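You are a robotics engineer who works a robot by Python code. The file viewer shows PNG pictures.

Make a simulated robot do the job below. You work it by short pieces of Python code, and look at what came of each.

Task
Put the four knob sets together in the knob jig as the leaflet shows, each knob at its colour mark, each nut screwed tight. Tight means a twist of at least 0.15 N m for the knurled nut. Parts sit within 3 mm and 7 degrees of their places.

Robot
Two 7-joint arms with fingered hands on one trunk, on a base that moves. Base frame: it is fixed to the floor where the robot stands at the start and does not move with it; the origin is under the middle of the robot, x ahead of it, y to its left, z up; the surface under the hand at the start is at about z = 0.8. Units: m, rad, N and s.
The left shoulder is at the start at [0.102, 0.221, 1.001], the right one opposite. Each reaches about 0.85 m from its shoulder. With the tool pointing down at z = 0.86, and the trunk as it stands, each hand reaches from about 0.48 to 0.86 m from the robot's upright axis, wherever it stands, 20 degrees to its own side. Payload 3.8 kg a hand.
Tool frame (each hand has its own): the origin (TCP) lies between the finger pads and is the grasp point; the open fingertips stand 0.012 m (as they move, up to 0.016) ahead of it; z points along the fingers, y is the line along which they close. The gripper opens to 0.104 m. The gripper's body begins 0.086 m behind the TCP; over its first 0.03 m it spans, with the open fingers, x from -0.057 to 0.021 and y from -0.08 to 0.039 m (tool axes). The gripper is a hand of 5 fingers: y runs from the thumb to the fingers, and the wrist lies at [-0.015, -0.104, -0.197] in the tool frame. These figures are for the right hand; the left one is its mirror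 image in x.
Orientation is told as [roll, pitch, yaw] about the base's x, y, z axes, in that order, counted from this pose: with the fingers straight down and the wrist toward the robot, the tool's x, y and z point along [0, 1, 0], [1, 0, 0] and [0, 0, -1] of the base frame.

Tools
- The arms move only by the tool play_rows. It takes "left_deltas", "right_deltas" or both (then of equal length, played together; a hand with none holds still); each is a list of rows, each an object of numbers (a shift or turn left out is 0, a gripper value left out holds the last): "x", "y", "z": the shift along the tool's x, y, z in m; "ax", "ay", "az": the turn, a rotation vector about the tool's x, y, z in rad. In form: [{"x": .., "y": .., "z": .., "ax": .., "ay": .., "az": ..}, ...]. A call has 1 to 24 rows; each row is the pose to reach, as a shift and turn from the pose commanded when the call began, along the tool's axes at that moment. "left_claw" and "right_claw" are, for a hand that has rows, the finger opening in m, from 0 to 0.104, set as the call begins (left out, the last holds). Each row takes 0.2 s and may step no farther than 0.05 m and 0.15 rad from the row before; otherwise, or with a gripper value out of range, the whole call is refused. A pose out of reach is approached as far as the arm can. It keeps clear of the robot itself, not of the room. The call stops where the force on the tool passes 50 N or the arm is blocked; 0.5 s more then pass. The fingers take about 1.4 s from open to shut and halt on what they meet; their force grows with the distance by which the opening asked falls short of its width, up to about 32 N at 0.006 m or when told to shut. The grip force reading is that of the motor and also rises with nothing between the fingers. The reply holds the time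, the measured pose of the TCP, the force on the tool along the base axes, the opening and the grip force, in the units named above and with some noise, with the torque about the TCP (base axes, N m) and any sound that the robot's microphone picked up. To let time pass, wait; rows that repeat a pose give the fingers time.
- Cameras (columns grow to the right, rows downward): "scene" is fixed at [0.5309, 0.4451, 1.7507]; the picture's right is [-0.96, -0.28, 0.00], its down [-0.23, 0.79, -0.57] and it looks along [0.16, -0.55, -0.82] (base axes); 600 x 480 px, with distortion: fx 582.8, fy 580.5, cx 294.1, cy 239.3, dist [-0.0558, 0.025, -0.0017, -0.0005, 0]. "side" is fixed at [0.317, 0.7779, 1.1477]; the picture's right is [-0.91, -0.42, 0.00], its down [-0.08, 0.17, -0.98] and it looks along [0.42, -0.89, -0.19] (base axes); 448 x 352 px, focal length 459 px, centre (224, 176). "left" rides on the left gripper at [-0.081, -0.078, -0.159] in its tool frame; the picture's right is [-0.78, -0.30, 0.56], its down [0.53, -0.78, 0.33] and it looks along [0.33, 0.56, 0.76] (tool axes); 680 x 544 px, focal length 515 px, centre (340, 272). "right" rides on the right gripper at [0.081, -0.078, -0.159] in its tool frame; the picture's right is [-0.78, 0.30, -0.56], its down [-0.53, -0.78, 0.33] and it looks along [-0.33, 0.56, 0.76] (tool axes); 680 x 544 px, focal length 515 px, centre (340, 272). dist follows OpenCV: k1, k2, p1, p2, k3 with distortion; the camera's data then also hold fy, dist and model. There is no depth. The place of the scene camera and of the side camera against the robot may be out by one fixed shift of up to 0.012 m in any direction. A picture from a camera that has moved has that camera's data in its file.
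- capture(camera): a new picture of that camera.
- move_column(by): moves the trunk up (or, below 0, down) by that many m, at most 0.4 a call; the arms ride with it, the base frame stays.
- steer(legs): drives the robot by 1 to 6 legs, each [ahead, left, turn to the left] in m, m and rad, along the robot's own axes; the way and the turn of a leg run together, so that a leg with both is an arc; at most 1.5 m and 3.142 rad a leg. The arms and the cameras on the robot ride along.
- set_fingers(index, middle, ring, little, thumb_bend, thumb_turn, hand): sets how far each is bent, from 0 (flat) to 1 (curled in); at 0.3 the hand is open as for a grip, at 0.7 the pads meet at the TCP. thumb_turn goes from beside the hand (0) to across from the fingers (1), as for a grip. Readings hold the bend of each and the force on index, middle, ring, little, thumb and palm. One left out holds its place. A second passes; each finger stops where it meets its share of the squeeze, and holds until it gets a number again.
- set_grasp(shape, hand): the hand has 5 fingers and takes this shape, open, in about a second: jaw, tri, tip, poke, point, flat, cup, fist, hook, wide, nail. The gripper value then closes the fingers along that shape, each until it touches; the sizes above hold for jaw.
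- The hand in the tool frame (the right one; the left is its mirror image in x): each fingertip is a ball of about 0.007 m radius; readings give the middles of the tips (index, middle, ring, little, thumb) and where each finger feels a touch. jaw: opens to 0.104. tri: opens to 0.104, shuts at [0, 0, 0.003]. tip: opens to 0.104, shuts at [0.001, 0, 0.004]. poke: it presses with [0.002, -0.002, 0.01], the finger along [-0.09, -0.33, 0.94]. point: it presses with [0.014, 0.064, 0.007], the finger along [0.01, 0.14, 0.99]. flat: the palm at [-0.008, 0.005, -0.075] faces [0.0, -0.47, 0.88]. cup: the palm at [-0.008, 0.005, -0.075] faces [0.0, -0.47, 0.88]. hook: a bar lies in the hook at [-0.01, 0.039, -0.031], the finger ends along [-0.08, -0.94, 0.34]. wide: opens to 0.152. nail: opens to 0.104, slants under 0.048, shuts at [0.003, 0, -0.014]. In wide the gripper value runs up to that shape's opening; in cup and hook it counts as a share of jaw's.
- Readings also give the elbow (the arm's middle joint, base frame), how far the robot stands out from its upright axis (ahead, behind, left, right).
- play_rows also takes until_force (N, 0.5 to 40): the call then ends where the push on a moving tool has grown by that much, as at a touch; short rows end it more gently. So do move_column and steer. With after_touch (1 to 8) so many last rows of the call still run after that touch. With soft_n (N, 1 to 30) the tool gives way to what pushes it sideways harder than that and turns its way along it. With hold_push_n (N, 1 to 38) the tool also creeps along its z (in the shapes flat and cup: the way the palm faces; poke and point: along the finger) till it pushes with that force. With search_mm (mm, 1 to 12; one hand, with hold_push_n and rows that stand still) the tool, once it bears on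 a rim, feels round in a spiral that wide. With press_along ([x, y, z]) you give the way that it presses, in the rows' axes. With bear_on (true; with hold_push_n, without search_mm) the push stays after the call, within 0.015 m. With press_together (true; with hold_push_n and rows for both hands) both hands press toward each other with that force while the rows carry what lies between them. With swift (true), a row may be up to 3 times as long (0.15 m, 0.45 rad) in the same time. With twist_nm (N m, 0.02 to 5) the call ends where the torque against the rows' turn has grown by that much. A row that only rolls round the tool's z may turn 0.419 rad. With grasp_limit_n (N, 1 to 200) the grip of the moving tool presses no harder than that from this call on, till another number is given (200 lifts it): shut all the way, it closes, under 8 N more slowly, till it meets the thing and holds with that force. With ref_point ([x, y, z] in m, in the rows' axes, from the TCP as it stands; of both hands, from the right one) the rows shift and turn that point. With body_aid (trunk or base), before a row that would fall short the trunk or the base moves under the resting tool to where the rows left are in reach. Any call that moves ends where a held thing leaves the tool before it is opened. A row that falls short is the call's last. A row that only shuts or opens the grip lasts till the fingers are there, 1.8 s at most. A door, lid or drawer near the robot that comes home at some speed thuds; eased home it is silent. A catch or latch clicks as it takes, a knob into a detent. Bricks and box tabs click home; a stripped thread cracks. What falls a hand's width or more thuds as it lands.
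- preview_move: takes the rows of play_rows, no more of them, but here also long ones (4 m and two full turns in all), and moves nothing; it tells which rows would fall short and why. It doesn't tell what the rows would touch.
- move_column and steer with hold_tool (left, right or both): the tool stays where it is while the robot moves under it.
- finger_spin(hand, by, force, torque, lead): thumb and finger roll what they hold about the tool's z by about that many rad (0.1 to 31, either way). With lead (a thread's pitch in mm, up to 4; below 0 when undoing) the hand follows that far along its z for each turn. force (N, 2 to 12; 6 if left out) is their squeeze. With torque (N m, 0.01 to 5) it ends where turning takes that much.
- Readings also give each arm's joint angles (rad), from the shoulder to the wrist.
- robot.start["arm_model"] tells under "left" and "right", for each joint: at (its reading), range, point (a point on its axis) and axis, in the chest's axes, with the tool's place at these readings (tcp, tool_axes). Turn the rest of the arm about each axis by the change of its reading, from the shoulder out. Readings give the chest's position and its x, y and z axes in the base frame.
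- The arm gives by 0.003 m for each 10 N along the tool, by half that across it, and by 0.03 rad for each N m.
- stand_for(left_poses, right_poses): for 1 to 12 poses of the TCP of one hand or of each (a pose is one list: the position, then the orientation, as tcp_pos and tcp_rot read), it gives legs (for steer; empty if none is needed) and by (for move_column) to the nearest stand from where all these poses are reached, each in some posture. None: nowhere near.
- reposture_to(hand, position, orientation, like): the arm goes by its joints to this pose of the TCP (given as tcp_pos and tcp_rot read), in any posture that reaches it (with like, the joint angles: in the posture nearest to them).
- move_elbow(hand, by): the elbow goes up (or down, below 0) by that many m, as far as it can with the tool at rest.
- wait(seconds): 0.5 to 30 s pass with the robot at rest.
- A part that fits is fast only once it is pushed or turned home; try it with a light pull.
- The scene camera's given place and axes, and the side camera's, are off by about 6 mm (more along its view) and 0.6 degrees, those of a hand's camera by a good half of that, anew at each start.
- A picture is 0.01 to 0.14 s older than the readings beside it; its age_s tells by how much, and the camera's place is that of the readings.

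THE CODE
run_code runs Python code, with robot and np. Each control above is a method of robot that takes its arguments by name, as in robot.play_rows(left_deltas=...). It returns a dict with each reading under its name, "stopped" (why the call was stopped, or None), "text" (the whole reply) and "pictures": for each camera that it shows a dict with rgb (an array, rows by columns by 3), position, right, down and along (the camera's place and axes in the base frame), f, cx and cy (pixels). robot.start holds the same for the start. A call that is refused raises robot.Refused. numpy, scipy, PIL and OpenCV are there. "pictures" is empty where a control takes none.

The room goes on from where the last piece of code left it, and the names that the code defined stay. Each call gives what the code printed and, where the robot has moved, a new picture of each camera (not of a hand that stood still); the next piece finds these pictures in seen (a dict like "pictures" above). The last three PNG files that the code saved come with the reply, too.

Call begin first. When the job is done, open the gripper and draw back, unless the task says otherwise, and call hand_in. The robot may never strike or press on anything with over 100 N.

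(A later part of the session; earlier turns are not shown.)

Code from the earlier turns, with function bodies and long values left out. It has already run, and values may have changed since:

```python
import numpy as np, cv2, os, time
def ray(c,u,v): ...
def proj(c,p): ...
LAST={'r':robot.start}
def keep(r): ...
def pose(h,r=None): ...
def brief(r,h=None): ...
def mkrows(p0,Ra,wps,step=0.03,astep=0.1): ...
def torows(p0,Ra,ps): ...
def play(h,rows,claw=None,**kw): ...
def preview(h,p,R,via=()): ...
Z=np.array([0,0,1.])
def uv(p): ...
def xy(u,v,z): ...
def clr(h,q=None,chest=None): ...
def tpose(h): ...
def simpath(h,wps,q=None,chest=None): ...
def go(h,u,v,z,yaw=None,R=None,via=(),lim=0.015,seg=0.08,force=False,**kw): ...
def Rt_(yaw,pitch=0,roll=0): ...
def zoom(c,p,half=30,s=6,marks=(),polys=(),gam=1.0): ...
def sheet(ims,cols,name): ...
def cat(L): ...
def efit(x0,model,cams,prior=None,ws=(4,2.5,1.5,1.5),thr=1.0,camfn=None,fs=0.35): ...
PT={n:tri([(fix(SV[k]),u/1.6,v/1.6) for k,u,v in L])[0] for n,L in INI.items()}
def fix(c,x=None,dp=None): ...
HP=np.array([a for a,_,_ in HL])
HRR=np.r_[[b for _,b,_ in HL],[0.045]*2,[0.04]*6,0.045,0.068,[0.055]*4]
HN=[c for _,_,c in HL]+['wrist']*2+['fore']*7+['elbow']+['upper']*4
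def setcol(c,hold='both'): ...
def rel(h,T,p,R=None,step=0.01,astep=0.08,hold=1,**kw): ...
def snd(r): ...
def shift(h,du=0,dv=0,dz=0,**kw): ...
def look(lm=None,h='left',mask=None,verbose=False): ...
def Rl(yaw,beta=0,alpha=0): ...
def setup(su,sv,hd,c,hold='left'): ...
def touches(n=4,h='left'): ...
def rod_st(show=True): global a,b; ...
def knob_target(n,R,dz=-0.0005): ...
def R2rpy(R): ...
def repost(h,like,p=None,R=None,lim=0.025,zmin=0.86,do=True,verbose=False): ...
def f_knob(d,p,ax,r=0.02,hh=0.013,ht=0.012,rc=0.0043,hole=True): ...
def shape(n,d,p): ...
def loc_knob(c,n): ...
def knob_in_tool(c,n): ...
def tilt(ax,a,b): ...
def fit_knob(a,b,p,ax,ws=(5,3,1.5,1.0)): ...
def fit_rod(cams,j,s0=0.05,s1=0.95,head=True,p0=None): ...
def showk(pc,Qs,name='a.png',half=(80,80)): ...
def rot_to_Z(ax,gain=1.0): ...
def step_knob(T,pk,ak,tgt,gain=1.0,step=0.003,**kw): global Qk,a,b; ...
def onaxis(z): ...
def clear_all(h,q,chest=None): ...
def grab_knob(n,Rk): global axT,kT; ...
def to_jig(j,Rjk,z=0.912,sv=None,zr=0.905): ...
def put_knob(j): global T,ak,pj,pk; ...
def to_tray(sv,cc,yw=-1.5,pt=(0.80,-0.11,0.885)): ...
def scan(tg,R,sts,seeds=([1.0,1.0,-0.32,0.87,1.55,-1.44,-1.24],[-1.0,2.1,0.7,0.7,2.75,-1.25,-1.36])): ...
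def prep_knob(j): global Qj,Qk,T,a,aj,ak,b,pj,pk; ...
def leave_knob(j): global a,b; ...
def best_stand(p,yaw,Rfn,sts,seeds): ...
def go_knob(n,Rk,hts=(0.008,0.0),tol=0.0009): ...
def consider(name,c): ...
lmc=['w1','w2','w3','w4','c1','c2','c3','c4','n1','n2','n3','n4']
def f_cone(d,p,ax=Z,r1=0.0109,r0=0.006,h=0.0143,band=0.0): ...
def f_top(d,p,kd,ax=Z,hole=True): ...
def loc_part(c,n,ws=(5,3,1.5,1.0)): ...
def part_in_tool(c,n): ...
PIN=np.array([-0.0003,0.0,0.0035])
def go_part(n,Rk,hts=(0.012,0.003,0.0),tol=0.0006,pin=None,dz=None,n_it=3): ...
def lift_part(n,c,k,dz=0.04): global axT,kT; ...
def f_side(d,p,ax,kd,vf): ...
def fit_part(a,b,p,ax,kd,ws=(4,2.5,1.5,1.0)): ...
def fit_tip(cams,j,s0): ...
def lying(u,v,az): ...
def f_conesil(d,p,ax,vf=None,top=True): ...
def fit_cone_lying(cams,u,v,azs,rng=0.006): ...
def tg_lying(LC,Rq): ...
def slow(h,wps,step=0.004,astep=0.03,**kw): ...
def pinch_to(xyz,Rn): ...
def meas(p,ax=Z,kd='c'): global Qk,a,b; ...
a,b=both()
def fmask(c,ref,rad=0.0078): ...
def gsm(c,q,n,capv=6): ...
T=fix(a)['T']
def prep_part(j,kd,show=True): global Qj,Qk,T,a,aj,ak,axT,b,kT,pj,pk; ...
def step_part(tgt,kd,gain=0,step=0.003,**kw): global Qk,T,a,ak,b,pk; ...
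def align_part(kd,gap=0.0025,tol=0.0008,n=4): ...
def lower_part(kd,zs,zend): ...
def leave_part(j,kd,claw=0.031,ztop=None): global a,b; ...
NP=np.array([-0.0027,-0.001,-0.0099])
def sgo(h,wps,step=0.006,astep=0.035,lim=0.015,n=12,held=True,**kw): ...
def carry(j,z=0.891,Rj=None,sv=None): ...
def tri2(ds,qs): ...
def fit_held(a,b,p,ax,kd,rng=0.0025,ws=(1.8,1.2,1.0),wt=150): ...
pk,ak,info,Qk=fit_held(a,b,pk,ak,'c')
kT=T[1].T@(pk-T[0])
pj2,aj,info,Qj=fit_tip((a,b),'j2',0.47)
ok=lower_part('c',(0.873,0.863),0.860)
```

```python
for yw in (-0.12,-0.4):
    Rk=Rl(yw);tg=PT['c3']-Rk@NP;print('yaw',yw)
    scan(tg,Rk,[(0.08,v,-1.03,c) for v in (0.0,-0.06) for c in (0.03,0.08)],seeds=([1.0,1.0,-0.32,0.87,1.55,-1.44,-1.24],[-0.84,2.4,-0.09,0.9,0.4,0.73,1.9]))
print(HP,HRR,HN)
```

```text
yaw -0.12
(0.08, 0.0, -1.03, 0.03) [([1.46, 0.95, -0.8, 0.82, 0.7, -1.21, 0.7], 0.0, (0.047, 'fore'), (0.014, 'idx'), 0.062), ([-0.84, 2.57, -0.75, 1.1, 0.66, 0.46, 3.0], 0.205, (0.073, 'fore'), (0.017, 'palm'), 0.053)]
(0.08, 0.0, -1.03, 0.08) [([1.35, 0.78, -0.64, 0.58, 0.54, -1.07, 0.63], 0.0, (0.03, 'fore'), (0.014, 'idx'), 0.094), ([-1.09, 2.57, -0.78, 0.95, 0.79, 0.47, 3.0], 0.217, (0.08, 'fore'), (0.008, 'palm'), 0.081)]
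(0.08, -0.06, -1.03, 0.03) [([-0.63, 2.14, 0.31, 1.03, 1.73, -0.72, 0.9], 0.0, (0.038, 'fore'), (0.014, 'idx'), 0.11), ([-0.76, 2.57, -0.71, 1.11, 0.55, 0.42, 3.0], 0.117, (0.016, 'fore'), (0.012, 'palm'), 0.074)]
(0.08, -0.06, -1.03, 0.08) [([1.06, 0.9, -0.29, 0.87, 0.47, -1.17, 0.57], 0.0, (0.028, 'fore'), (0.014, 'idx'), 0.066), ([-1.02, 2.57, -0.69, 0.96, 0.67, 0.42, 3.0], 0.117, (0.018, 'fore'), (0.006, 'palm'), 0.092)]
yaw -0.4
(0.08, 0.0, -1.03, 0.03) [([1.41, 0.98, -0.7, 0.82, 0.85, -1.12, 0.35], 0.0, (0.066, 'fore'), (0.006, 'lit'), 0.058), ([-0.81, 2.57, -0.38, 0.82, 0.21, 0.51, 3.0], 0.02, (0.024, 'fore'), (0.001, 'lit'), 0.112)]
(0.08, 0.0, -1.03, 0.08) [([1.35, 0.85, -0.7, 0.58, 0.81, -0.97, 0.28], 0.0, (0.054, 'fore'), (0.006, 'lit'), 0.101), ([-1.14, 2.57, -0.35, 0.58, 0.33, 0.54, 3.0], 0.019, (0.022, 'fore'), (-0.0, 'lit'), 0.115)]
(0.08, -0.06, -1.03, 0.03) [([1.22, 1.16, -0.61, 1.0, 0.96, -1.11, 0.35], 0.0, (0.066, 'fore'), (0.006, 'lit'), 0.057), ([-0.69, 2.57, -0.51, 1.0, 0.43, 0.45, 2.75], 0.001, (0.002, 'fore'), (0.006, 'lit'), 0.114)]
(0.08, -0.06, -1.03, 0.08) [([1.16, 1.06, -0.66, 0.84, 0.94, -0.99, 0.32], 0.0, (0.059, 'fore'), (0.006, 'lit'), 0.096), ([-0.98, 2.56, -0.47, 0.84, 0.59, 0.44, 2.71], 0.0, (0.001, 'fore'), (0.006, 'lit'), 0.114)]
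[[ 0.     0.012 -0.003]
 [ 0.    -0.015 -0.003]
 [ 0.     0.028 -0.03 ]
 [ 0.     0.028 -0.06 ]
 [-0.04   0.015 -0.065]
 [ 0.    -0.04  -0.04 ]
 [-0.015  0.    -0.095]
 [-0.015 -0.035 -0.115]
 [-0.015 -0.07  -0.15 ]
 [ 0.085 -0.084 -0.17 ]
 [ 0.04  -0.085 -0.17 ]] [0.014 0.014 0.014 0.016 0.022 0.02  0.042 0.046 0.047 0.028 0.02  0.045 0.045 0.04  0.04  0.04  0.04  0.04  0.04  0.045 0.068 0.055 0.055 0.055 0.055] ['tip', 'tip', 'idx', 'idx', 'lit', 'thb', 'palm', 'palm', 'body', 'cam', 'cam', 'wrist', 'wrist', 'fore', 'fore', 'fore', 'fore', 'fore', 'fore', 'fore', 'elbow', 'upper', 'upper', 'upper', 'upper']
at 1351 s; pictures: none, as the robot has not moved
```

```python
for yw,be in ((-1.57,0.15),(-1.57,0.25),(-1.8,0.15),(-1.3,0.2)):
    Rk=Rl(yw,be);tg=PT['c3']-Rk@NP;print('yaw',yw,be,'little side',np.round(uv(Rk@[1,0,0]),2))
    scan(tg,Rk,[(0.08,v,-1.03,c) for v in (0.03,-0.04) for c in (0.03,0.08)],seeds=([1.0,1.0,-0.32,0.87,1.55,-1.44,-1.24],[-0.84,2.4,-0.09,0.9,0.4,0.73,1.9]))
```

```text
yaw -1.57 0.15 little side [0.99 0.   0.15]
(0.08, 0.03, -1.03, 0.03) [([-1.15, 1.61, 1.72, 2.1, 2.86, 1.38, 3.0], 0.431, (-0.003, 'cam'), (0.19, 'tip'), 0.126), ([-1.11, 2.22, 1.06, 0.46, 2.59, -1.06, -1.3], 0.059, (0.083, 'cam'), (0.049, 'lit'), 0.123)]
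(0.08, 0.03, -1.03, 0.08) [([-1.15, 2.08, 1.05, 0.37, 2.63, -1.16, -1.7], 0.154, (0.184, 'cam'), (0.021, 'lit'), 0.188), ([-1.15, -0.4, -2.57, 0.03, -2.86, -2.01, 3.0], 1.363, (0.377, 'upper'), (0.651, 'upper'), 0.196)]
(0.08, -0.04, -1.03, 0.03) [([-1.15, -0.4, -2.57, 0.03, -2.86, -2.01, 3.0], 1.313, (0.301, 'upper'), (0.642, 'upper'), 0.14), ([-0.91, 2.21, 0.31, 0.58, 0.11, 1.03, 1.57], 0.05, (0.067, 'fore'), (0.046, 'lit'), 0.105)]
(0.08, -0.04, -1.03, 0.08) [([-1.15, 0.15, 2.57, 0.03, 2.86, 2.01, 3.0], 1.141, (0.339, 'upper'), (0.651, 'upper'), 0.196), ([-1.15, -0.4, -2.57, 0.03, -2.86, -2.01, 3.0], 1.337, (0.339, 'upper'), (0.651, 'upper'), 0.196)]
yaw -1.57 0.25 little side [0.97 0.   0.25]
(0.08, 0.03, -1.03, 0.03) [([-1.15, 1.63, 1.65, 2.02, 2.86, 1.17, 3.0], 0.39, (-0.007, 'cam'), (0.164, 'tip'), 0.124), ([-0.79, 2.28, 0.28, 0.74, -0.03, 0.82, 1.67], 0.048, (0.071, 'cam'), (0.054, 'lit'), 0.127)]
(0.08, 0.03, -1.03, 0.08) [([-1.15, 2.46, -0.29, 0.03, -2.14, -1.13, -1.49], 0.204, (0.092, 'cam'), (0.04, 'lit'), 0.171), ([-1.15, 2.39, 0.29, 0.03, 0.33, 1.33, 1.56], 0.177, (0.116, 'cam'), (0.052, 'lit'), 0.172)]
(0.08, -0.04, -1.03, 0.03) [([1.71, 0.85, -0.45, 0.15, 1.16, -1.24, -1.49], 0.001, (0.054, 'elbow'), (0.01, 'lit'), 0.097), ([-1.15, 2.31, 0.12, 0.21, 0.43, 1.12, 1.53], 0.01, (0.053, 'fore'), (0.009, 'lit'), 0.097)]
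(0.08, -0.04, -1.03, 0.08) [([2.97, 2.57, -0.19, 0.03, 0.04, -2.01, 1.85], 0.61, (0.329, 'upper'), (0.422, 'tip'), -0.045), ([-1.15, 2.33, 0.21, 0.03, 0.59, 1.21, 1.53], 0.201, (0.085, 'fore'), (0.02, 'lit'), 0.161)]
yaw -1.8 0.15 little side [ 0.96 -0.22  0.15]
(0.08, 0.03, -1.03, 0.03) [([1.64, 0.71, 0.19, 0.3, 0.52, -1.46, -1.49], 0.052, (0.08, 'fore'), (0.05, 'lit'), 0.093), ([-1.15, -0.4, -2.57, 0.03, -2.86, -2.01, 3.0], 1.338, (0.34, 'upper'), (0.642, 'upper'), 0.14)]
(0.08, 0.03, -1.03, 0.08) [([-1.15, -0.4, -2.57, 0.03, -2.86, -2.01, 3.0], 1.363, (0.377, 'upper'), (0.651, 'upper'), 0.196), ([-1.15, 2.25, 1.52, 0.03, 2.72, -1.39, 3.0], 0.285, (0.157, 'elbow'), (0.02, 'thb'), 0.188)]
(0.08, -0.04, -1.03, 0.03) [([-1.15, -0.4, -2.57, 0.03, -2.86, -2.01, 3.0], 1.313, (0.301, 'upper'), (0.642, 'upper'), 0.14), ([-1.15, -0.4, -2.57, 0.03, -2.86, -2.01, 2.29], 1.309, (0.301, 'upper'), (0.642, 'upper'), 0.14)]
(0.08, -0.04, -1.03, 0.08) [([-1.15, -0.4, -2.57, 0.03, -2.86, -2.01, 3.0], 1.337, (0.339, 'upper'), (0.651, 'upper'), 0.196), ([-1.15, 2.57, 1.99, 2.51, 2.75, 2.01, 0.46], 0.84, (0.097, 'elbow'), (0.391, 'elbow'), 0.187)]
yaw -1.3 0.2 little side [0.94 0.26 0.2 ]
(0.08, 0.03, -1.03, 0.03) [([1.61, 0.76, -0.42, 0.34, 0.99, -1.13, -1.01], 0.009, (0.074, 'fore'), (0.012, 'lit'), 0.085), ([-1.15, 2.44, 0.11, 0.14, 0.35, 0.99, 1.94], 0.044, (0.066, 'fore'), (0.003, 'lit'), 0.103)]
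(0.08, 0.03, -1.03, 0.08) [([-1.15, -0.4, -2.57, 0.03, -2.86, -2.01, 3.0], 1.363, (0.377, 'upper'), (0.651, 'upper'), 0.196), ([-1.15, 2.41, 0.11, 0.48, 0.34, 0.76, 1.83], 0.032, (0.076, 'cam'), (0.027, 'lit'), 0.122)]
(0.08, -0.04, -1.03, 0.03) [([1.38, 0.98, -0.43, 0.62, 1.2, -1.19, -0.96], 0.0, (0.079, 'fore'), (0.003, 'lit'), 0.061), ([-0.85, 2.32, -0.08, 0.62, 0.36, 0.82, 1.76], 0.0, (0.055, 'fore'), (0.003, 'lit'), 0.108)]
(0.08, -0.04, -1.03, 0.08) [([1.5, 0.81, -0.42, 0.2, 1.12, -1.05, -1.2], 0.003, (0.053, 'fore'), (0.006, 'lit'), 0.111), ([-1.15, 2.35, 0.1, 0.25, 0.48, 0.9, 1.77], 0.108, (0.056, 'fore'), (-0.008, 'lit'), 0.161)]
at 1351 s; pictures: none, as the robot has not moved
```

```python
go('right',0.33,-0.21,0.91,R=Rt_(0.15,-0.8))
go('left',0.56,-0.04,0.92,yaw=-1.3,via=[(0.50,-0.09,0.92,-1.5)])
setcol(0.12)
r=keep(robot.move_elbow(hand='left',by=-0.12));print(r['left_joint angles'],r['left_elbow'],r['stopped'])
r=keep(robot.set_grasp(shape='tip',hand='left'));r=play('left',[{}]*3,claw=0.033)
print(simpath('left',[(xy(0.74,-0.05,0.90),Rl(-1.1)),(xy(0.82,-0.11,0.88),Rl(-1.0))]))
```

```text
right at [ 0.3287 -0.2097  0.9104] 0.148 {'hook': (0.226, 'tip'), 'knob': (0.548, 'tip'), 'wall': (0.664, 'tip'), 'table': (0.236, 'wrist')} q [0.363, 0.756, -0.874, 2.03, 1.719, -0.279, -1.044]
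left at [ 0.5606 -0.0396  0.9212] -1.301 {'hook': (0.107, 'idx'), 'knob': (0.271, 'lit'), 'wall': (0.389, 'lit'), 'table': (0.212, 'wrist')} q [-0.017, 2.246, -0.543, 2.342, 0.407, -0.154, 1.536]
col 0.12 None
[0.236, 2.501, -0.613, 2.436, -0.49, 0.026, 2.569] [0.5113, 0.1477, 1.3642] None
(array([-0.5897,  2.2188, -0.0291,  1.3707, -0.4163,  0.328 ,  2.6395]), {'hook': (0.062, 'cam'), 'knob': (0.121, 'wrist'), 'wall': (0.128, 'lit'), 'table': (0.176, 'wrist')}, np.float64(1.0178705645168775e-07))
at 1359 s; pictures: scene, right, left, side
```

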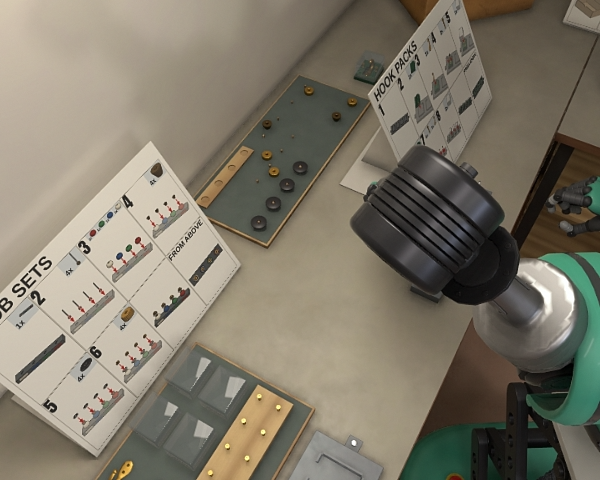

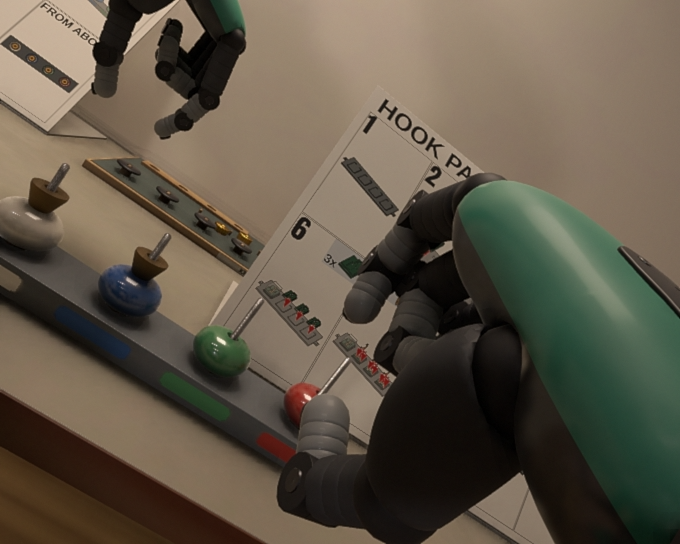

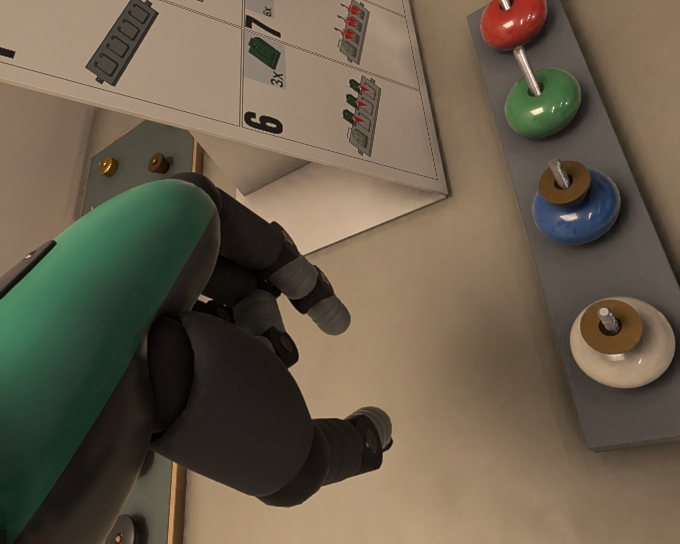

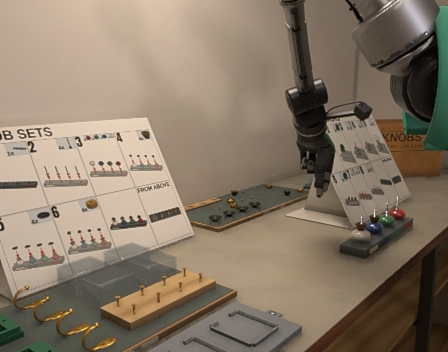

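```python
go('left',0.62,-0.02,0.94,yaw=-1.2)
q=repost('left',[0.5,1.4,-0.5,2.2,1.0,-0.8,0.4],do=False)
print(simpath('left',[(xy(0.74,-0.05,0.90),Rl(-1.1)),(xy(0.82,-0.11,0.88),Rl(-1.0))],q=q))
```

```text
left at [ 0.6196 -0.0184  0.9399] -1.203 {'hook': (0.115, 'idx'), 'knob': (0.22, 'lit'), 'wall': (0.328, 'lit'), 'table': (0.237, 'wrist')} q [0.321, 2.463, -0.703, 2.288, -0.452, 0.171, 2.532]
  repost to [ 0.65  2.22 -0.83  2.29  1.84 -0.41  0.08] err 0.0 zmin 0.94 dev 0.063 {'hook': (0.093, 'idx'), 'knob': (0.202, 'lit'), 'wall': (0.29, 'lit'), 'table': (0.228, 'wrist')}
(array([ 0.6681,  1.2004, -0.3786,  1.371 ,  1.2415, -1.0236, -0.0331]), {'hook': (0.062, 'cam'), 'knob': (0.122, 'wrist'), 'wall': (0.128, 'lit'), 'table': (0.137, 'elbow')}, np.float64(1.8273131271262186e-06))
at 1360 s; pictures: scene, left, side
```

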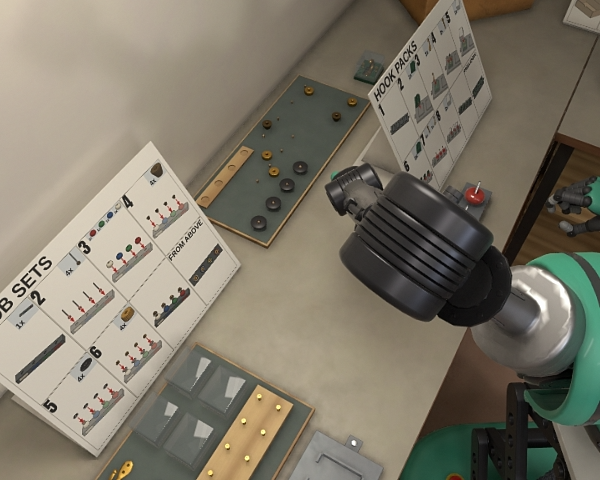

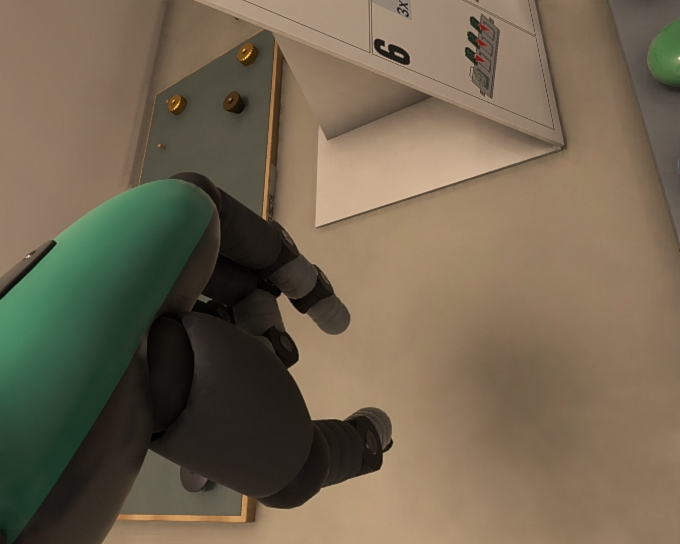

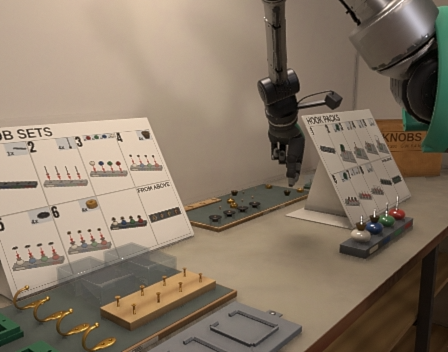

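```python
q=repost('left',[0.65,2.22,-0.83,2.29,1.84,-0.41,0.08])
go('left',0.83,-0.11,0.88,yaw=-1.0,via=[(0.74,-0.04,0.90,-1.1)])
setup(0.08,-0.02,-1.03,0.04)
print(LAST['r']['left_joint angles'],clr('left'))
Rk=Rl(-0.15);tg=PT['c3']-Z*0.001-Rk@PIN
wps=[(xy(0.90,-0.19,0.865),Rl(-0.7)),(tg+Z*0.03-xy(0.006,0,0),Rk),(tg,Rk)]
print(simpath('left',wps),preview('left',*wps[-1],via=wps[:-1])[:200])
```

```text
repost to [ 0.65  2.22 -0.83  2.29  1.84 -0.41  0.08] err 0.0 zmin 0.94 dev 0.064 {'hook': (0.093, 'idx'), 'knob': (0.202, 'lit'), 'wall': (0.29, 'lit'), 'table': (0.228, 'wrist')}
  now [ 0.6193 -0.0186  0.9395] [0.651, 2.225, -0.834, 2.29, 1.847, -0.41, 0.075] None col 0.12
left at [ 0.8313 -0.1099  0.8803] -1.0 {'hook': (0.064, 'cam'), 'knob': (0.114, 'wrist'), 'wall': (0.117, 'lit'), 'table': (0.138, 'elbow')} q [0.724, 1.19, -0.415, 1.316, 1.262, -1.025, -0.073]
stand [ 0.0793 -0.0166 -1.0219] None [0.512, 0.379, 0.661, 0.495] None
col 0.04 None
[0.611, 2.042, -0.73, 1.592, 2.311, -0.642, -0.45] {'hook': (0.067, 'cam'), 'knob': (0.113, 'wrist'), 'wall': (0.12, 'lit'), 'table': (0.158, 'upper')}
(array([-0.8076,  2.419 ,  0.0458,  0.839 ,  2.3059, -0.6006,  0.6945]), {'hook': (0.02, 'fore'), 'knob': (0.118, 'wrist'), 'wall': (0.015, 'palm'), 'table': (0.124, 'wrist')}, np.float64(1.3310418995629416e-06)) every row is in reach
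left fingertips at the last pose, as now bent (base frame): [[0.888, -0.473, 0.824], [0.866, -0.453, 0.875], [0.869, -0.437, 0.884], [0.873, -0.426, 0.89], [0.844, -0.454, 0.825]
at 1373 s; pictures: scene, right, left, side
```

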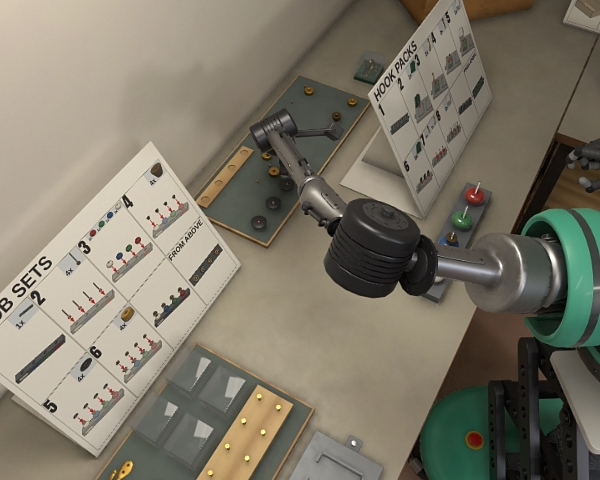

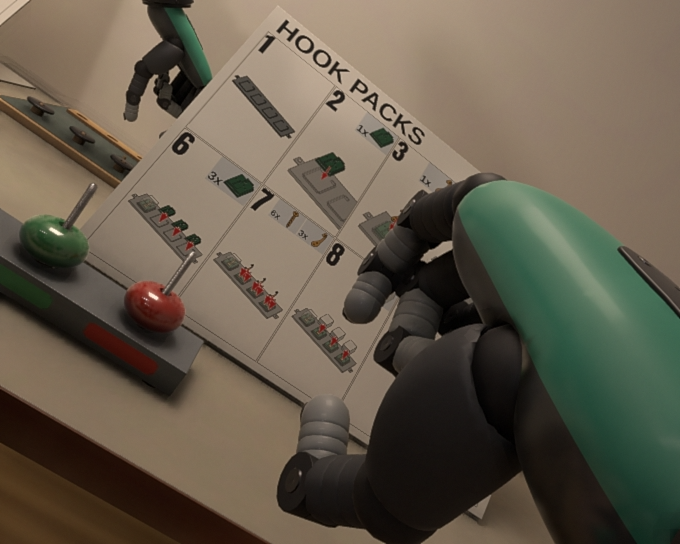

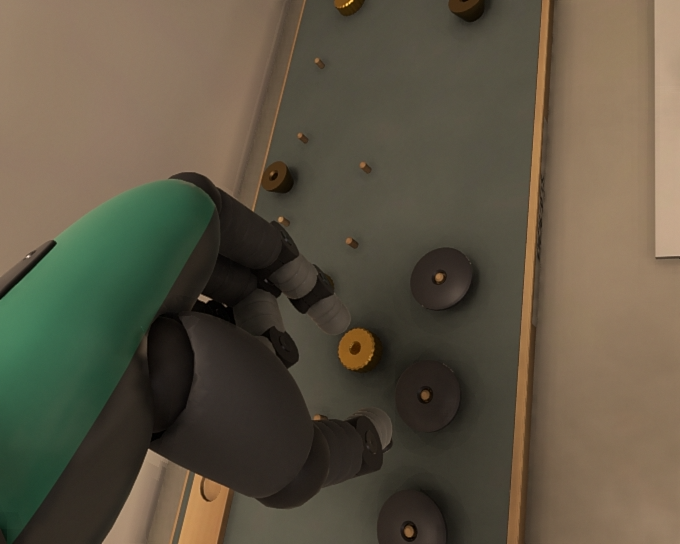

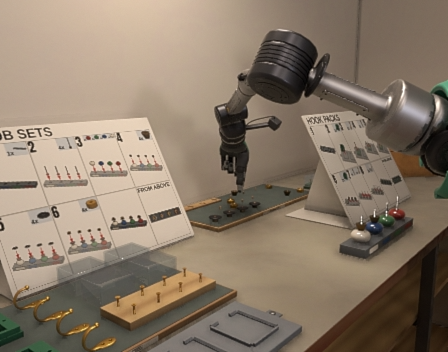

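```python
r=keep(robot.move_elbow(hand='left',by=-0.12));print(r['left_joint angles'],r['stopped'],clr('left'))
print(simpath('left',wps))
go('left',*uv(tg+Z*0.03-xy(0.006,0,0)),R=Rk,via=[(0.90,-0.19,0.865,Rl(-0.7))],seg=0.05)
c=look(lmc,verbose=True);k,p=part_in_tool(c,'c3')
```

```text
[1.801, 1.806, -1.473, 1.592, 1.716, -1.002, -0.222] None {'hook': (0.067, 'cam'), 'knob': (0.113, 'wrist'), 'wall': (0.119, 'lit'), 'table': (0.137, 'elbow')}
(array([ 1.7547,  1.0741, -1.5246,  0.8551,  1.1161, -1.0378,  0.787 ]), {'hook': (0.034, 'cam'), 'knob': (0.118, 'wrist'), 'wall': (0.015, 'palm'), 'table': (0.117, 'upper')}, np.float64(5.310600121104262e-07))
left at [ 0.9453 -0.2408  0.8586] -0.146 {'hook': (0.053, 'fore'), 'knob': (0.209, 'fore'), 'wall': (0.021, 'palm'), 'table': (0.12, 'upper')} q [1.861, 1.107, -1.574, 0.923, 1.122, -1.107, 0.799]
reg ['c3'] [ 0.2  0.4  0.2  0.  -0.   0. ] [0.]
  part in tool [ 1.3  6.7 32.7] [(58, 60, 0.21)] tcp z 0.8584 moved [ 0.  -0.1]
at 1380 s; pictures: scene, left, side
```

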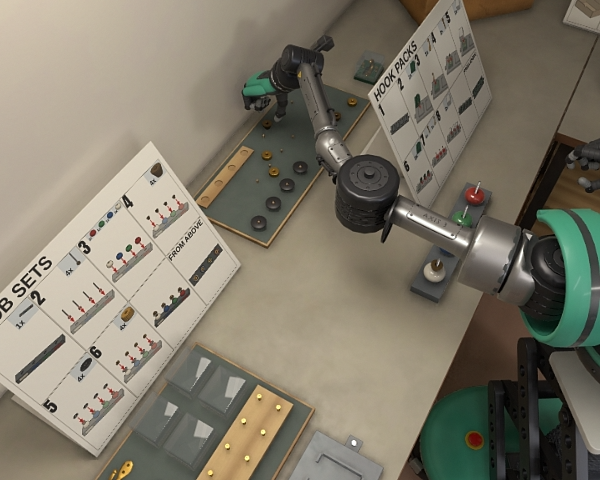

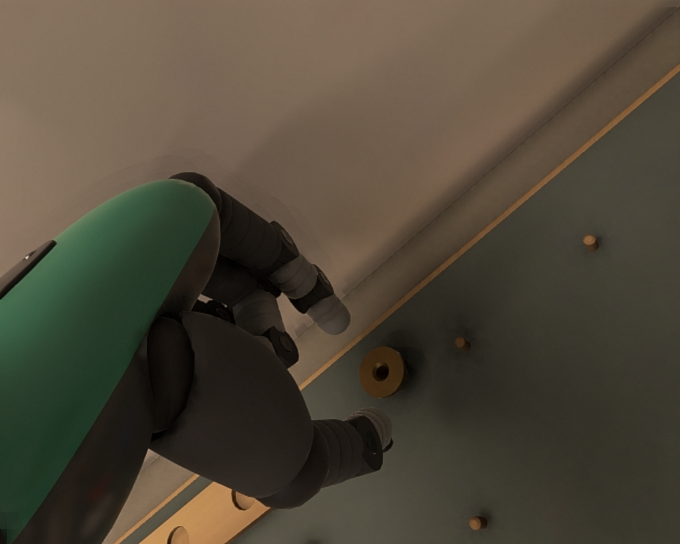

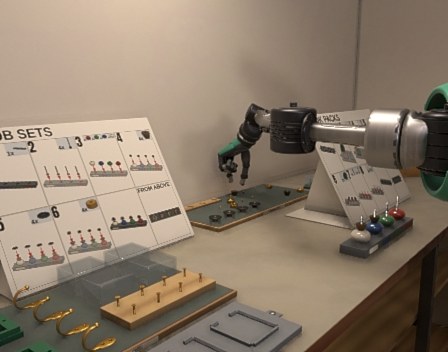

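```python
ok,c,p=go_part('c3',Rk,dz=-0.0012);print(ok,clr('left'))
k=fix(c)['T'][1].T@(p-fix(c)['T'][0])
ims=[zoom(c,p,half=60,s=6,gam=0.6)]
if ok:
    r=play('left',[{}]*3,claw=0.0,grasp_limit_n=3.2);snd(r);touches(2)
    r=shift('left',dz=0.005,step=0.001);touches(2)
    c2=look();ims.append(zoom(c2,p+Z*0.005,half=60,s=6,gam=0.6))
sheet(ims,2,'a.png')
```

```text
part in tool [ 1.5  6.7 32.7] [(59, 60, 0.19)] tcp z 0.8584 moved [0. 0.]
  part in tool [-0.3 -0.5 14.3] [(59, 60, 0.19)] tcp z 0.8409 moved [-0.1  0.1]
  part in tool [-0.9 -1.1  4.7] [(58, 60, 0.18)] tcp z 0.8316 moved [-0.   0.1]
  part in tool [-0.6 -0.2  2.2] [(59, 60, 0.21)] tcp z 0.8297 moved [-0.  0.]
True {'hook': (0.053, 'fore'), 'knob': (0.203, 'fore'), 'wall': (0.014, 'palm'), 'table': (0.114, 'upper')}
  touch [[-0.1, 10.3, 3.8], [-0.2, -11.0, 2.8]] ff 2.6 2.5 w 0.0196 tips [[-0.1, 15.8, 4.3], [0.1, -17.7, 3.1]] F [-0.17 -0.05  0.24] z 0.8296
  touch [[0.2, 10.0, 4.6], [0.2, -11.0, 2.8]] ff 2.5 2.6 w 0.0196 tips [[-0.1, 15.8, 4.3], [0.1, -17.7, 3.1]] F [ 0.24  0.03 -0.21] z 0.8341
at 1392 s; pictures: scene, left, side, a.png
```

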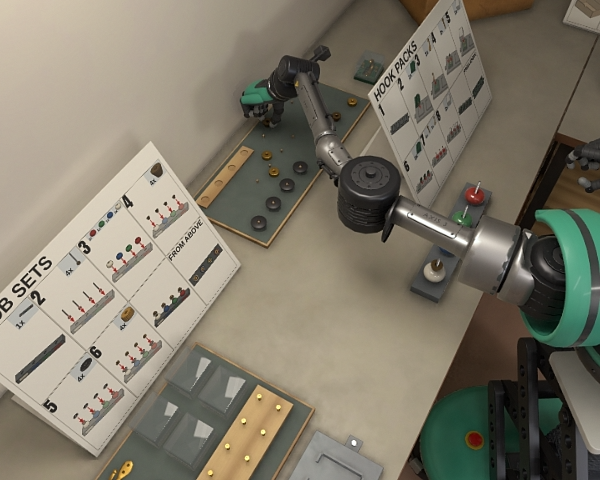

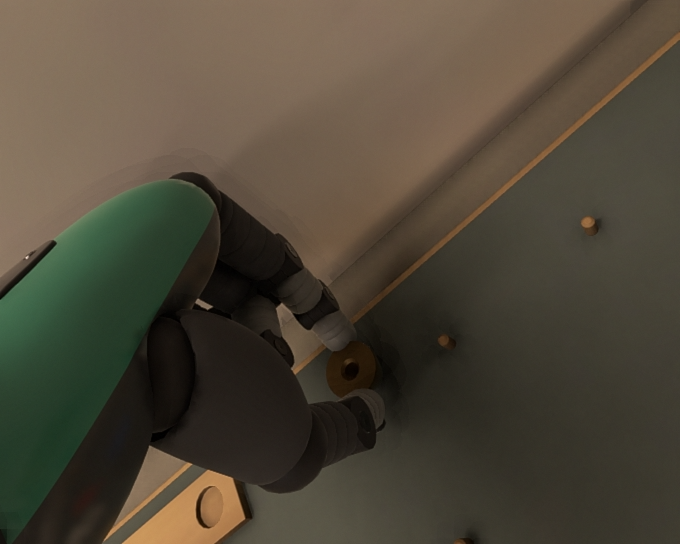

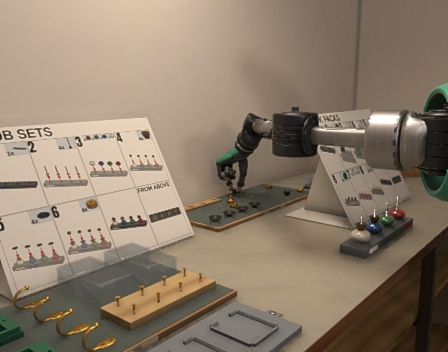

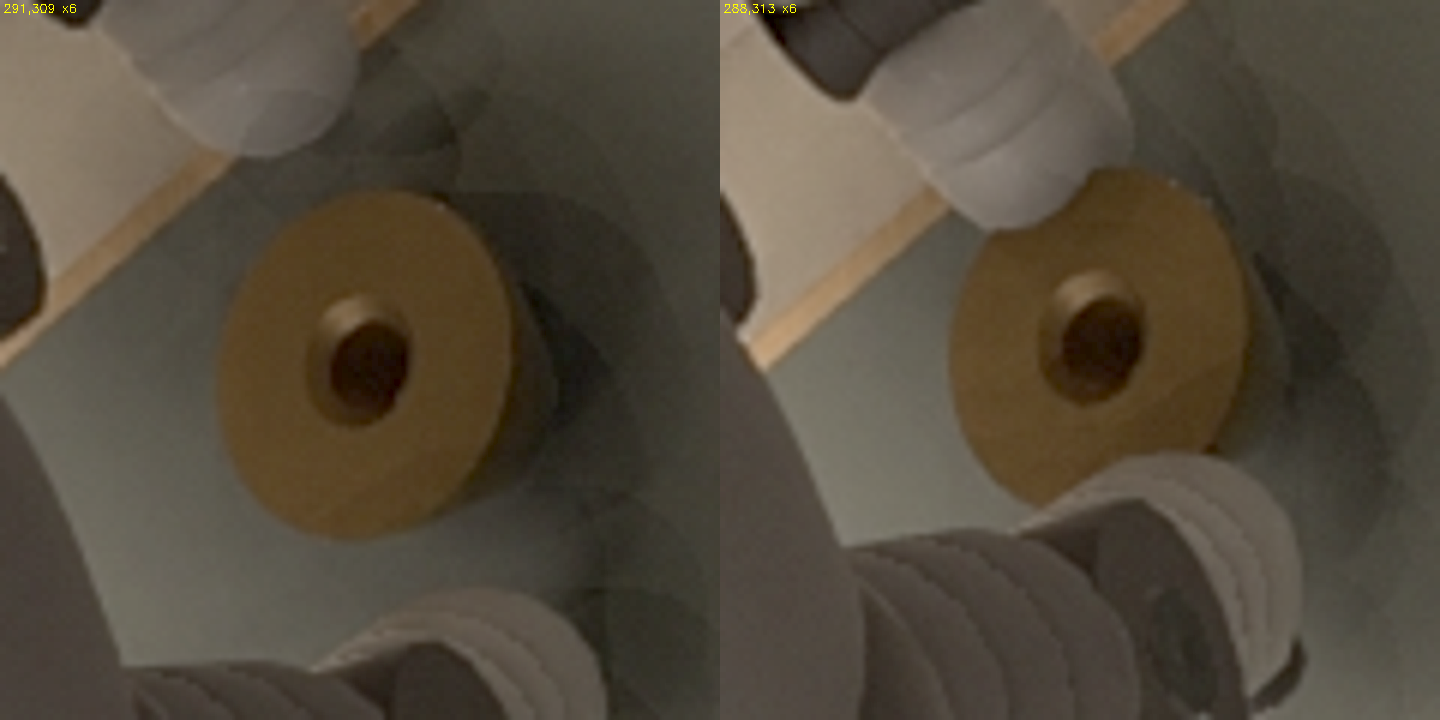

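```python
if 'c3' in lmc: lmc.remove('c3')
sgo('left',[((0.945,-0.238,0.836),Rl(-0.2)),((0.91,-0.222,0.836),Rl(-0.7)),((0.862,-0.20,0.836),Rl(-1.2))],step=0.003,astep=0.025,n=12)
touches(1)
c=look(lmc,verbose=True);T=fix(c)['T']
sheet([zoom(c,T[0],half=60,s=6,gam=0.6)],1,'a.png');print(uv(T[0]))
```

```text
left at [ 0.8624 -0.2012  0.8344] -1.202 (0.036, 'cam') q [1.641, 1.456, -1.389, 1.229, 1.843, -0.962, -0.497] ff 2.6 w 0.0196
  touch [[-0.6, 9.9, 4.4], [-0.1, -11.3, 3.4]] ff 2.6 2.5 w 0.0196 tips [[-0.1, 15.8, 4.3], [0.1, -17.7, 3.1]] F [0.15 0.38 0.23] z 0.8346
reg ['w4', 'c4', 'n3'] [ 0.6  0.2  0.1 -0.1  0.1  0.7] [0.  0.1 0.1]
[ 0.8632 -0.2001  0.836 ]
at 1403 s; pictures: scene, left, side, a.png
```

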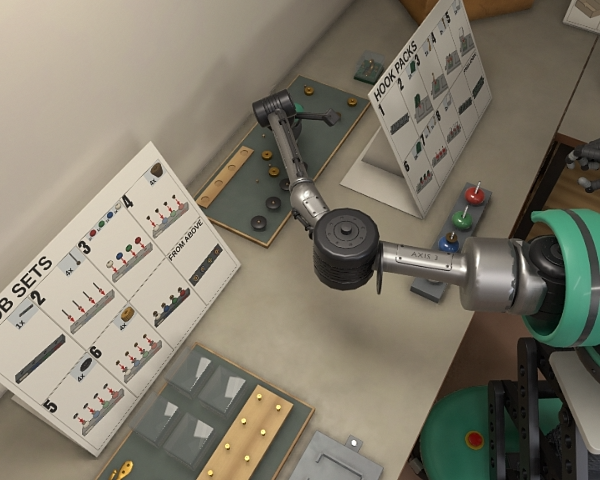

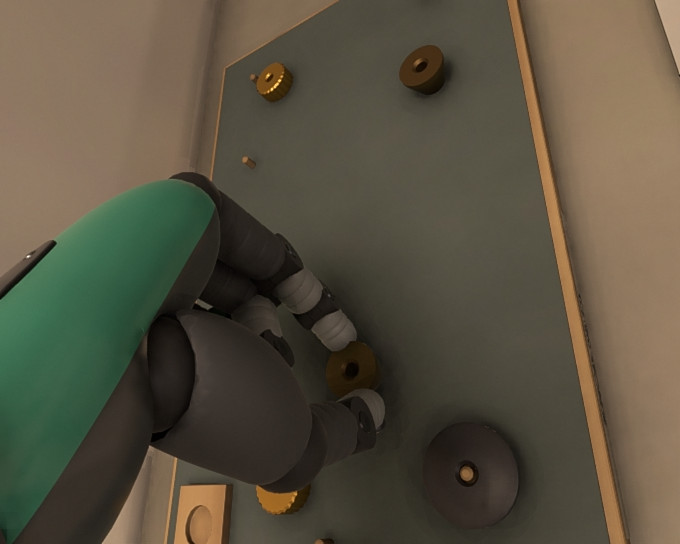

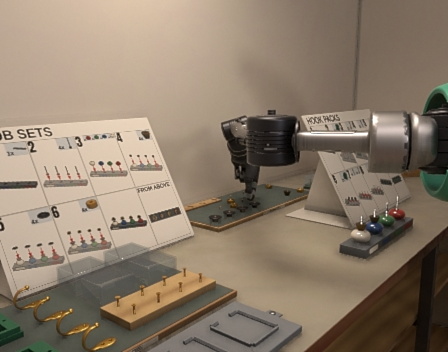

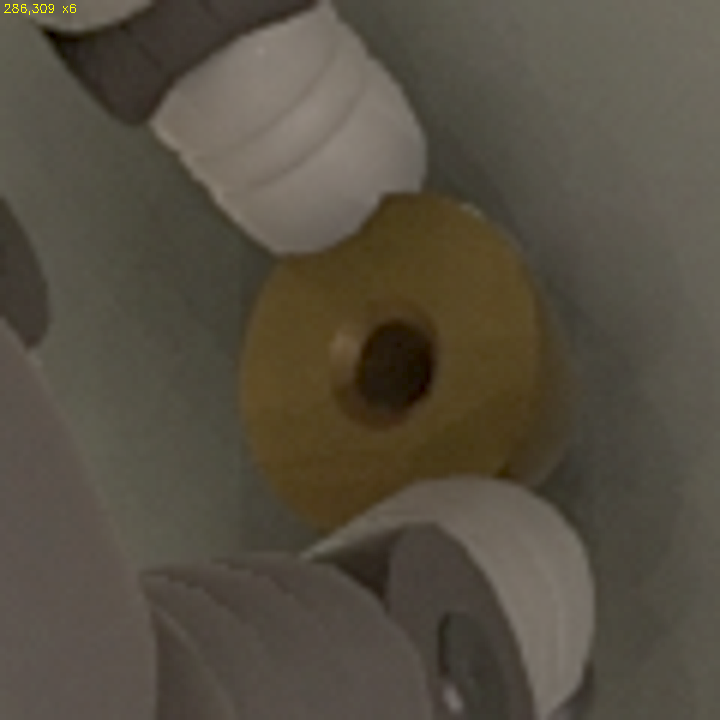

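```python
r=rel('left',T,np.r_[T[0][:2],0.8288],step=0.001,until_force=1.2);touches(1)
r=play('left',[{}]*3,claw=0.031);snd(r)
c=look(lmc);T=fix(c)['T'];PT['c3']=np.r_[(T[0]+T[1]@np.array([-0.0006,-0.0005,0.002]))[:2],0.8268]
k,p=part_in_tool(c,'c3');PT['c3']=p
r=shift('left',dz=0.022,step=0.004,until_force=2)
r=keep(robot.set_grasp(shape='nail',hand='left'));r=play('left',[{}]*3,claw=0.033)
Rk=Rl(-1.4)
sgo('left',[(uv(PT['c3']-Rk@NP+Z*0.025),Rk)],held=False)
ok,c,p=go_part('c3',Rk,pin=NP,dz=0);print(ok)
k=fix(c)['T'][1].T@(p-fix(c)['T'][0])
ims=[zoom(c,p,half=60,s=6,gam=0.6)]
if ok:
    r=play('left',[{}]*3,claw=0.0,grasp_limit_n=4.5);snd(r);touches(2)
    r=shift('left',dz=0.005,step=0.001);touches(2)
    c2=look();ims.append(zoom(c2,p+Z*0.005,half=60,s=6,gam=0.6))
sheet(ims,2,'a.png')
```

```text
touch [[-0.1, 10.3, 3.9], [-0.2, -12.2, 3.4]] ff 2.7 2.6 w 0.0196 tips [[-0.1, 15.8, 4.3], [0.1, -17.7, 3.1]] F [-0.36  0.25  0.74] z 0.8285
  part in tool [-0.3  0.1  1.9] [(59, 60, 0.23)] tcp z 0.8284 moved [ 0.5 -0.5]
left at [ 0.8657 -0.1993  0.8405] -1.398 (0.056, 'cam') q [1.653, 1.384, -1.386, 1.07, 1.988, -1.082, -0.805] ff 0.0 w 0.0332
  part in tool [-2.9  0.9 14.1] [(59, 60, 0.17)] tcp z 0.841 moved [-0.1 -0. ]
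  part in tool [-2.5 -2.8  2.5] [(54, 60, 0.2)] tcp z 0.8292 moved [-0.2 -0. ]
  part in tool [-2.7  0.  -7.4] [(53, 60, 0.2)] tcp z 0.8191 moved [-0.2 -0.1]
  part in tool [ -2.5  -1.7 -10.3] [(55, 60, 0.2)] tcp z 0.8168 moved [-0.3  0. ]
True
  touch [[-3.8, 10.0, -7.8], [-1.0, -12.1, -6.9]] ff 6.8 7.0 w 0.0142 tips [[-3.3, 13.9, -12.6], [-3.3, -17.2, -13.8]] F [0.54 0.66 2.27] z 0.8183
  touch [[-2.6, 10.4, -6.8], [-1.0, -11.5, -7.0]] ff 6.0 5.8 w 0.0136 tips [[-3.3, 13.9, -12.6], [-3.3, -17.2, -13.8]] F [-0.02 -0.09 -0.11] z 0.8204
at 1425 s; pictures: scene, left, side, a.png
```

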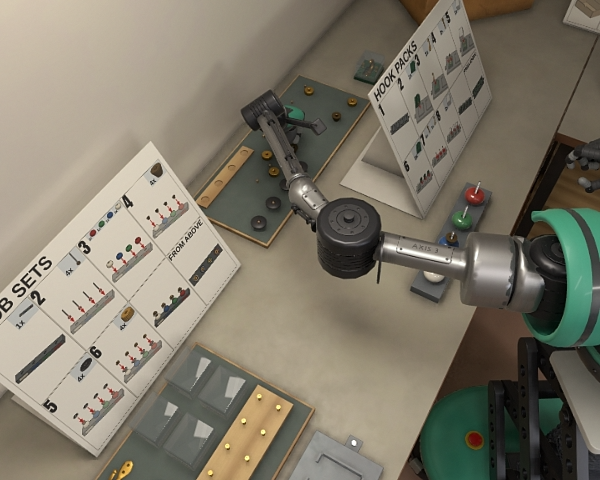

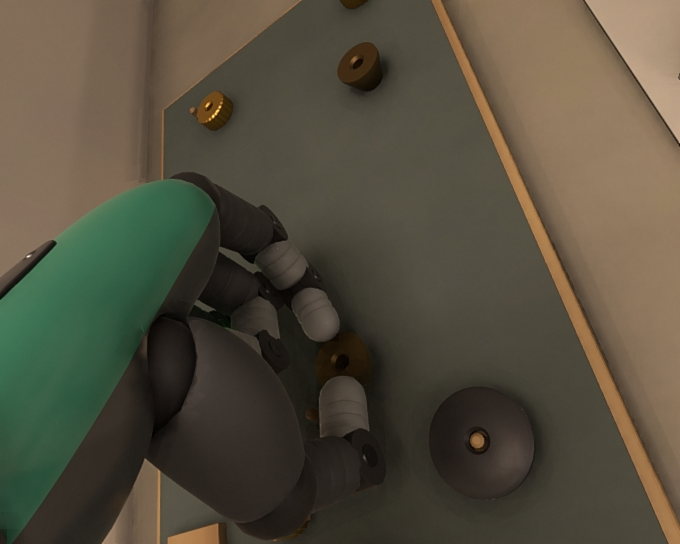

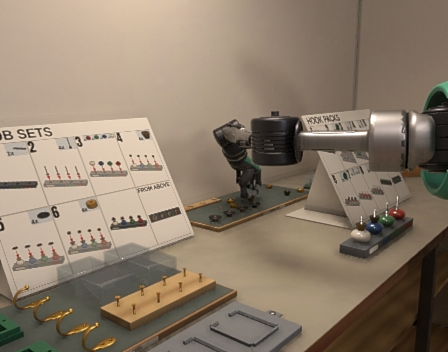

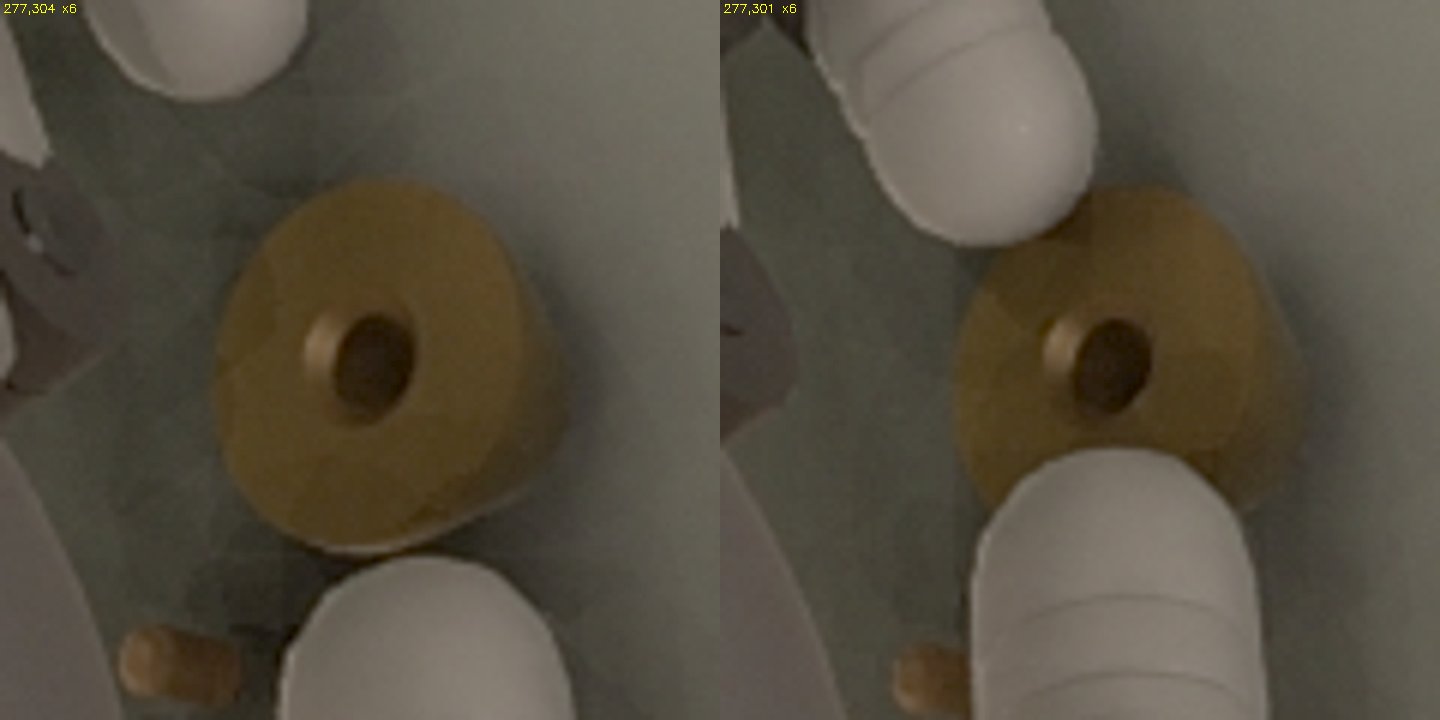

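```python
def sgo(h,wps,step=0.0035,astep=0.025,lim=0.015,n=12,held=True,**kw):
    """slow table-frame move with clearance checks; wps=[((u,v,z),R)]"""
    wps=[(xy(*w),R) for w,R in wps]
    q,worst,emax=simpath(h,wps)
    if min(worst['hook'][0],worst['knob'][0],worst['wall'][0]+0.012,worst['table'][0])<lim: raise RuntimeError(f'clearance {worst} {emax}')
    pv=preview(h,*wps[-1],via=wps[:-1])
    if not pv.startswith('every row'): raise RuntimeError(pv)
    p0,Ra=pose(h);ps=mkrows(p0,Ra,wps,step,astep);W=[LAST['r'][h+'_width']]
    if min(worst['hook'][0],worst['knob'][0])>0.06:n=24
    while ps:
        p0,Ra=pose(h);r=play(h,torows(p0,Ra,ps[:n]),**kw);ps=ps[n:];snd(r);cl=clr(h);W.append(r[h+'_width'])
        if r['stopped']: brief(r,h);raise RuntimeError('stopped '+str(r['stopped']))
        if held and (r[h+'_finger forces'][0]<1.2 or W[-1]<W[0]-0.0015): brief(r,h);raise RuntimeError(f'grip slipping? {W}')
        if ps and min(cl['hook'][0],cl['knob'][0],cl['table'][0])<lim: raise RuntimeError(f'real clearance {cl}')
    tp,yw=tpose(h);print(h,'at',np.round(tp,4),round(yw,3),cl['hook'],'q',r[h+'_joint angles'],'ff',r[h+'_finger forces'][0],'w',W)
kT=np.array([-0.003,-0.0009,-0.0088]);axT=np.array([0,0,-1.0])
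r=shift('left',dz=0.03,step=0.003)
carry('j3')
prep_part('j3','c')
```

```text
left at [ 0.7492 -0.0627  0.86  ] -1.4 (0.086, 'idx') q [1.665, 2.035, -1.443, 1.782, 2.061, -1.023, -0.754] ff 5.9 w [0.0136, 0.0136, 0.0135, 0.0135, 0.0135, 0.0135]
col 0.14 None
stand [ 0.0773  0.0774 -1.0249] None [0.521, 0.372, 0.607, 0.496] None
col 0.18 None
  touch [[-4.1, 10.2, -6.6], [-0.8, -12.1, -7.1]] ff 5.7 5.8 w 0.0135 tips [[-3.3, 13.9, -12.6], [-2.7, -17.0, -14.3]] F [ 0.08 -0.21  0.36] z 0.8607
left at [ 0.4769 -0.1888  0.8992] -1.499 (0.077, 'lit') q [1.471, 1.33, -1.731, 2.204, 0.946, -0.763, 0.639] ff 6.3 w [0.0135, 0.0137, 0.0137, 0.0137, 0.0137, 0.0124]
  touch [[-1.5, 9.3, -5.7], [-0.8, -11.9, -7.5]] ff 6.5 6.1 w 0.0124 tips [[-2.9, 14.4, -11.9], [-2.3, -16.2, -13.4]] F [-0.28  0.    0.06] z 0.8889
right at [ 0.3566 -0.2754  0.9071] 0.147 {'hook': (0.199, 'tip'), 'knob': (0.567, 'tip'), 'wall': (0.636, 'tip'), 'table': (0.209, 'wrist')} q [0.445, 0.634, -0.834, 1.843, 1.817, -0.386, -1.145]
  reg left [-0.3  0.9  0.8 -0.  -0.1  1.1] [(61, 172, 0.2)]
  reg right [ 0.2 -0.3  0.   0.4  0.6 -0.1] [(74, 172, 0.39)]
part [ 0.475  -0.1887  0.8966] [-0.044 -0.063  0.997] [(68, 112, 0.26), (42, 46, 0.17), -0.5] [-2.8 -0.3 -6.9]
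rod tip [ 0.4733 -0.1895  0.8769] [-0.003  0.003  1.   ] [(27, 28, 0.15), (28, 28, 0.3)]
every row is in reach
left fin [1.449, 1.318, -1.738, 2.19, 0.915, -0.745, 0.654]
at 1474 s; pictures: scene, right, left, side, a.png
```

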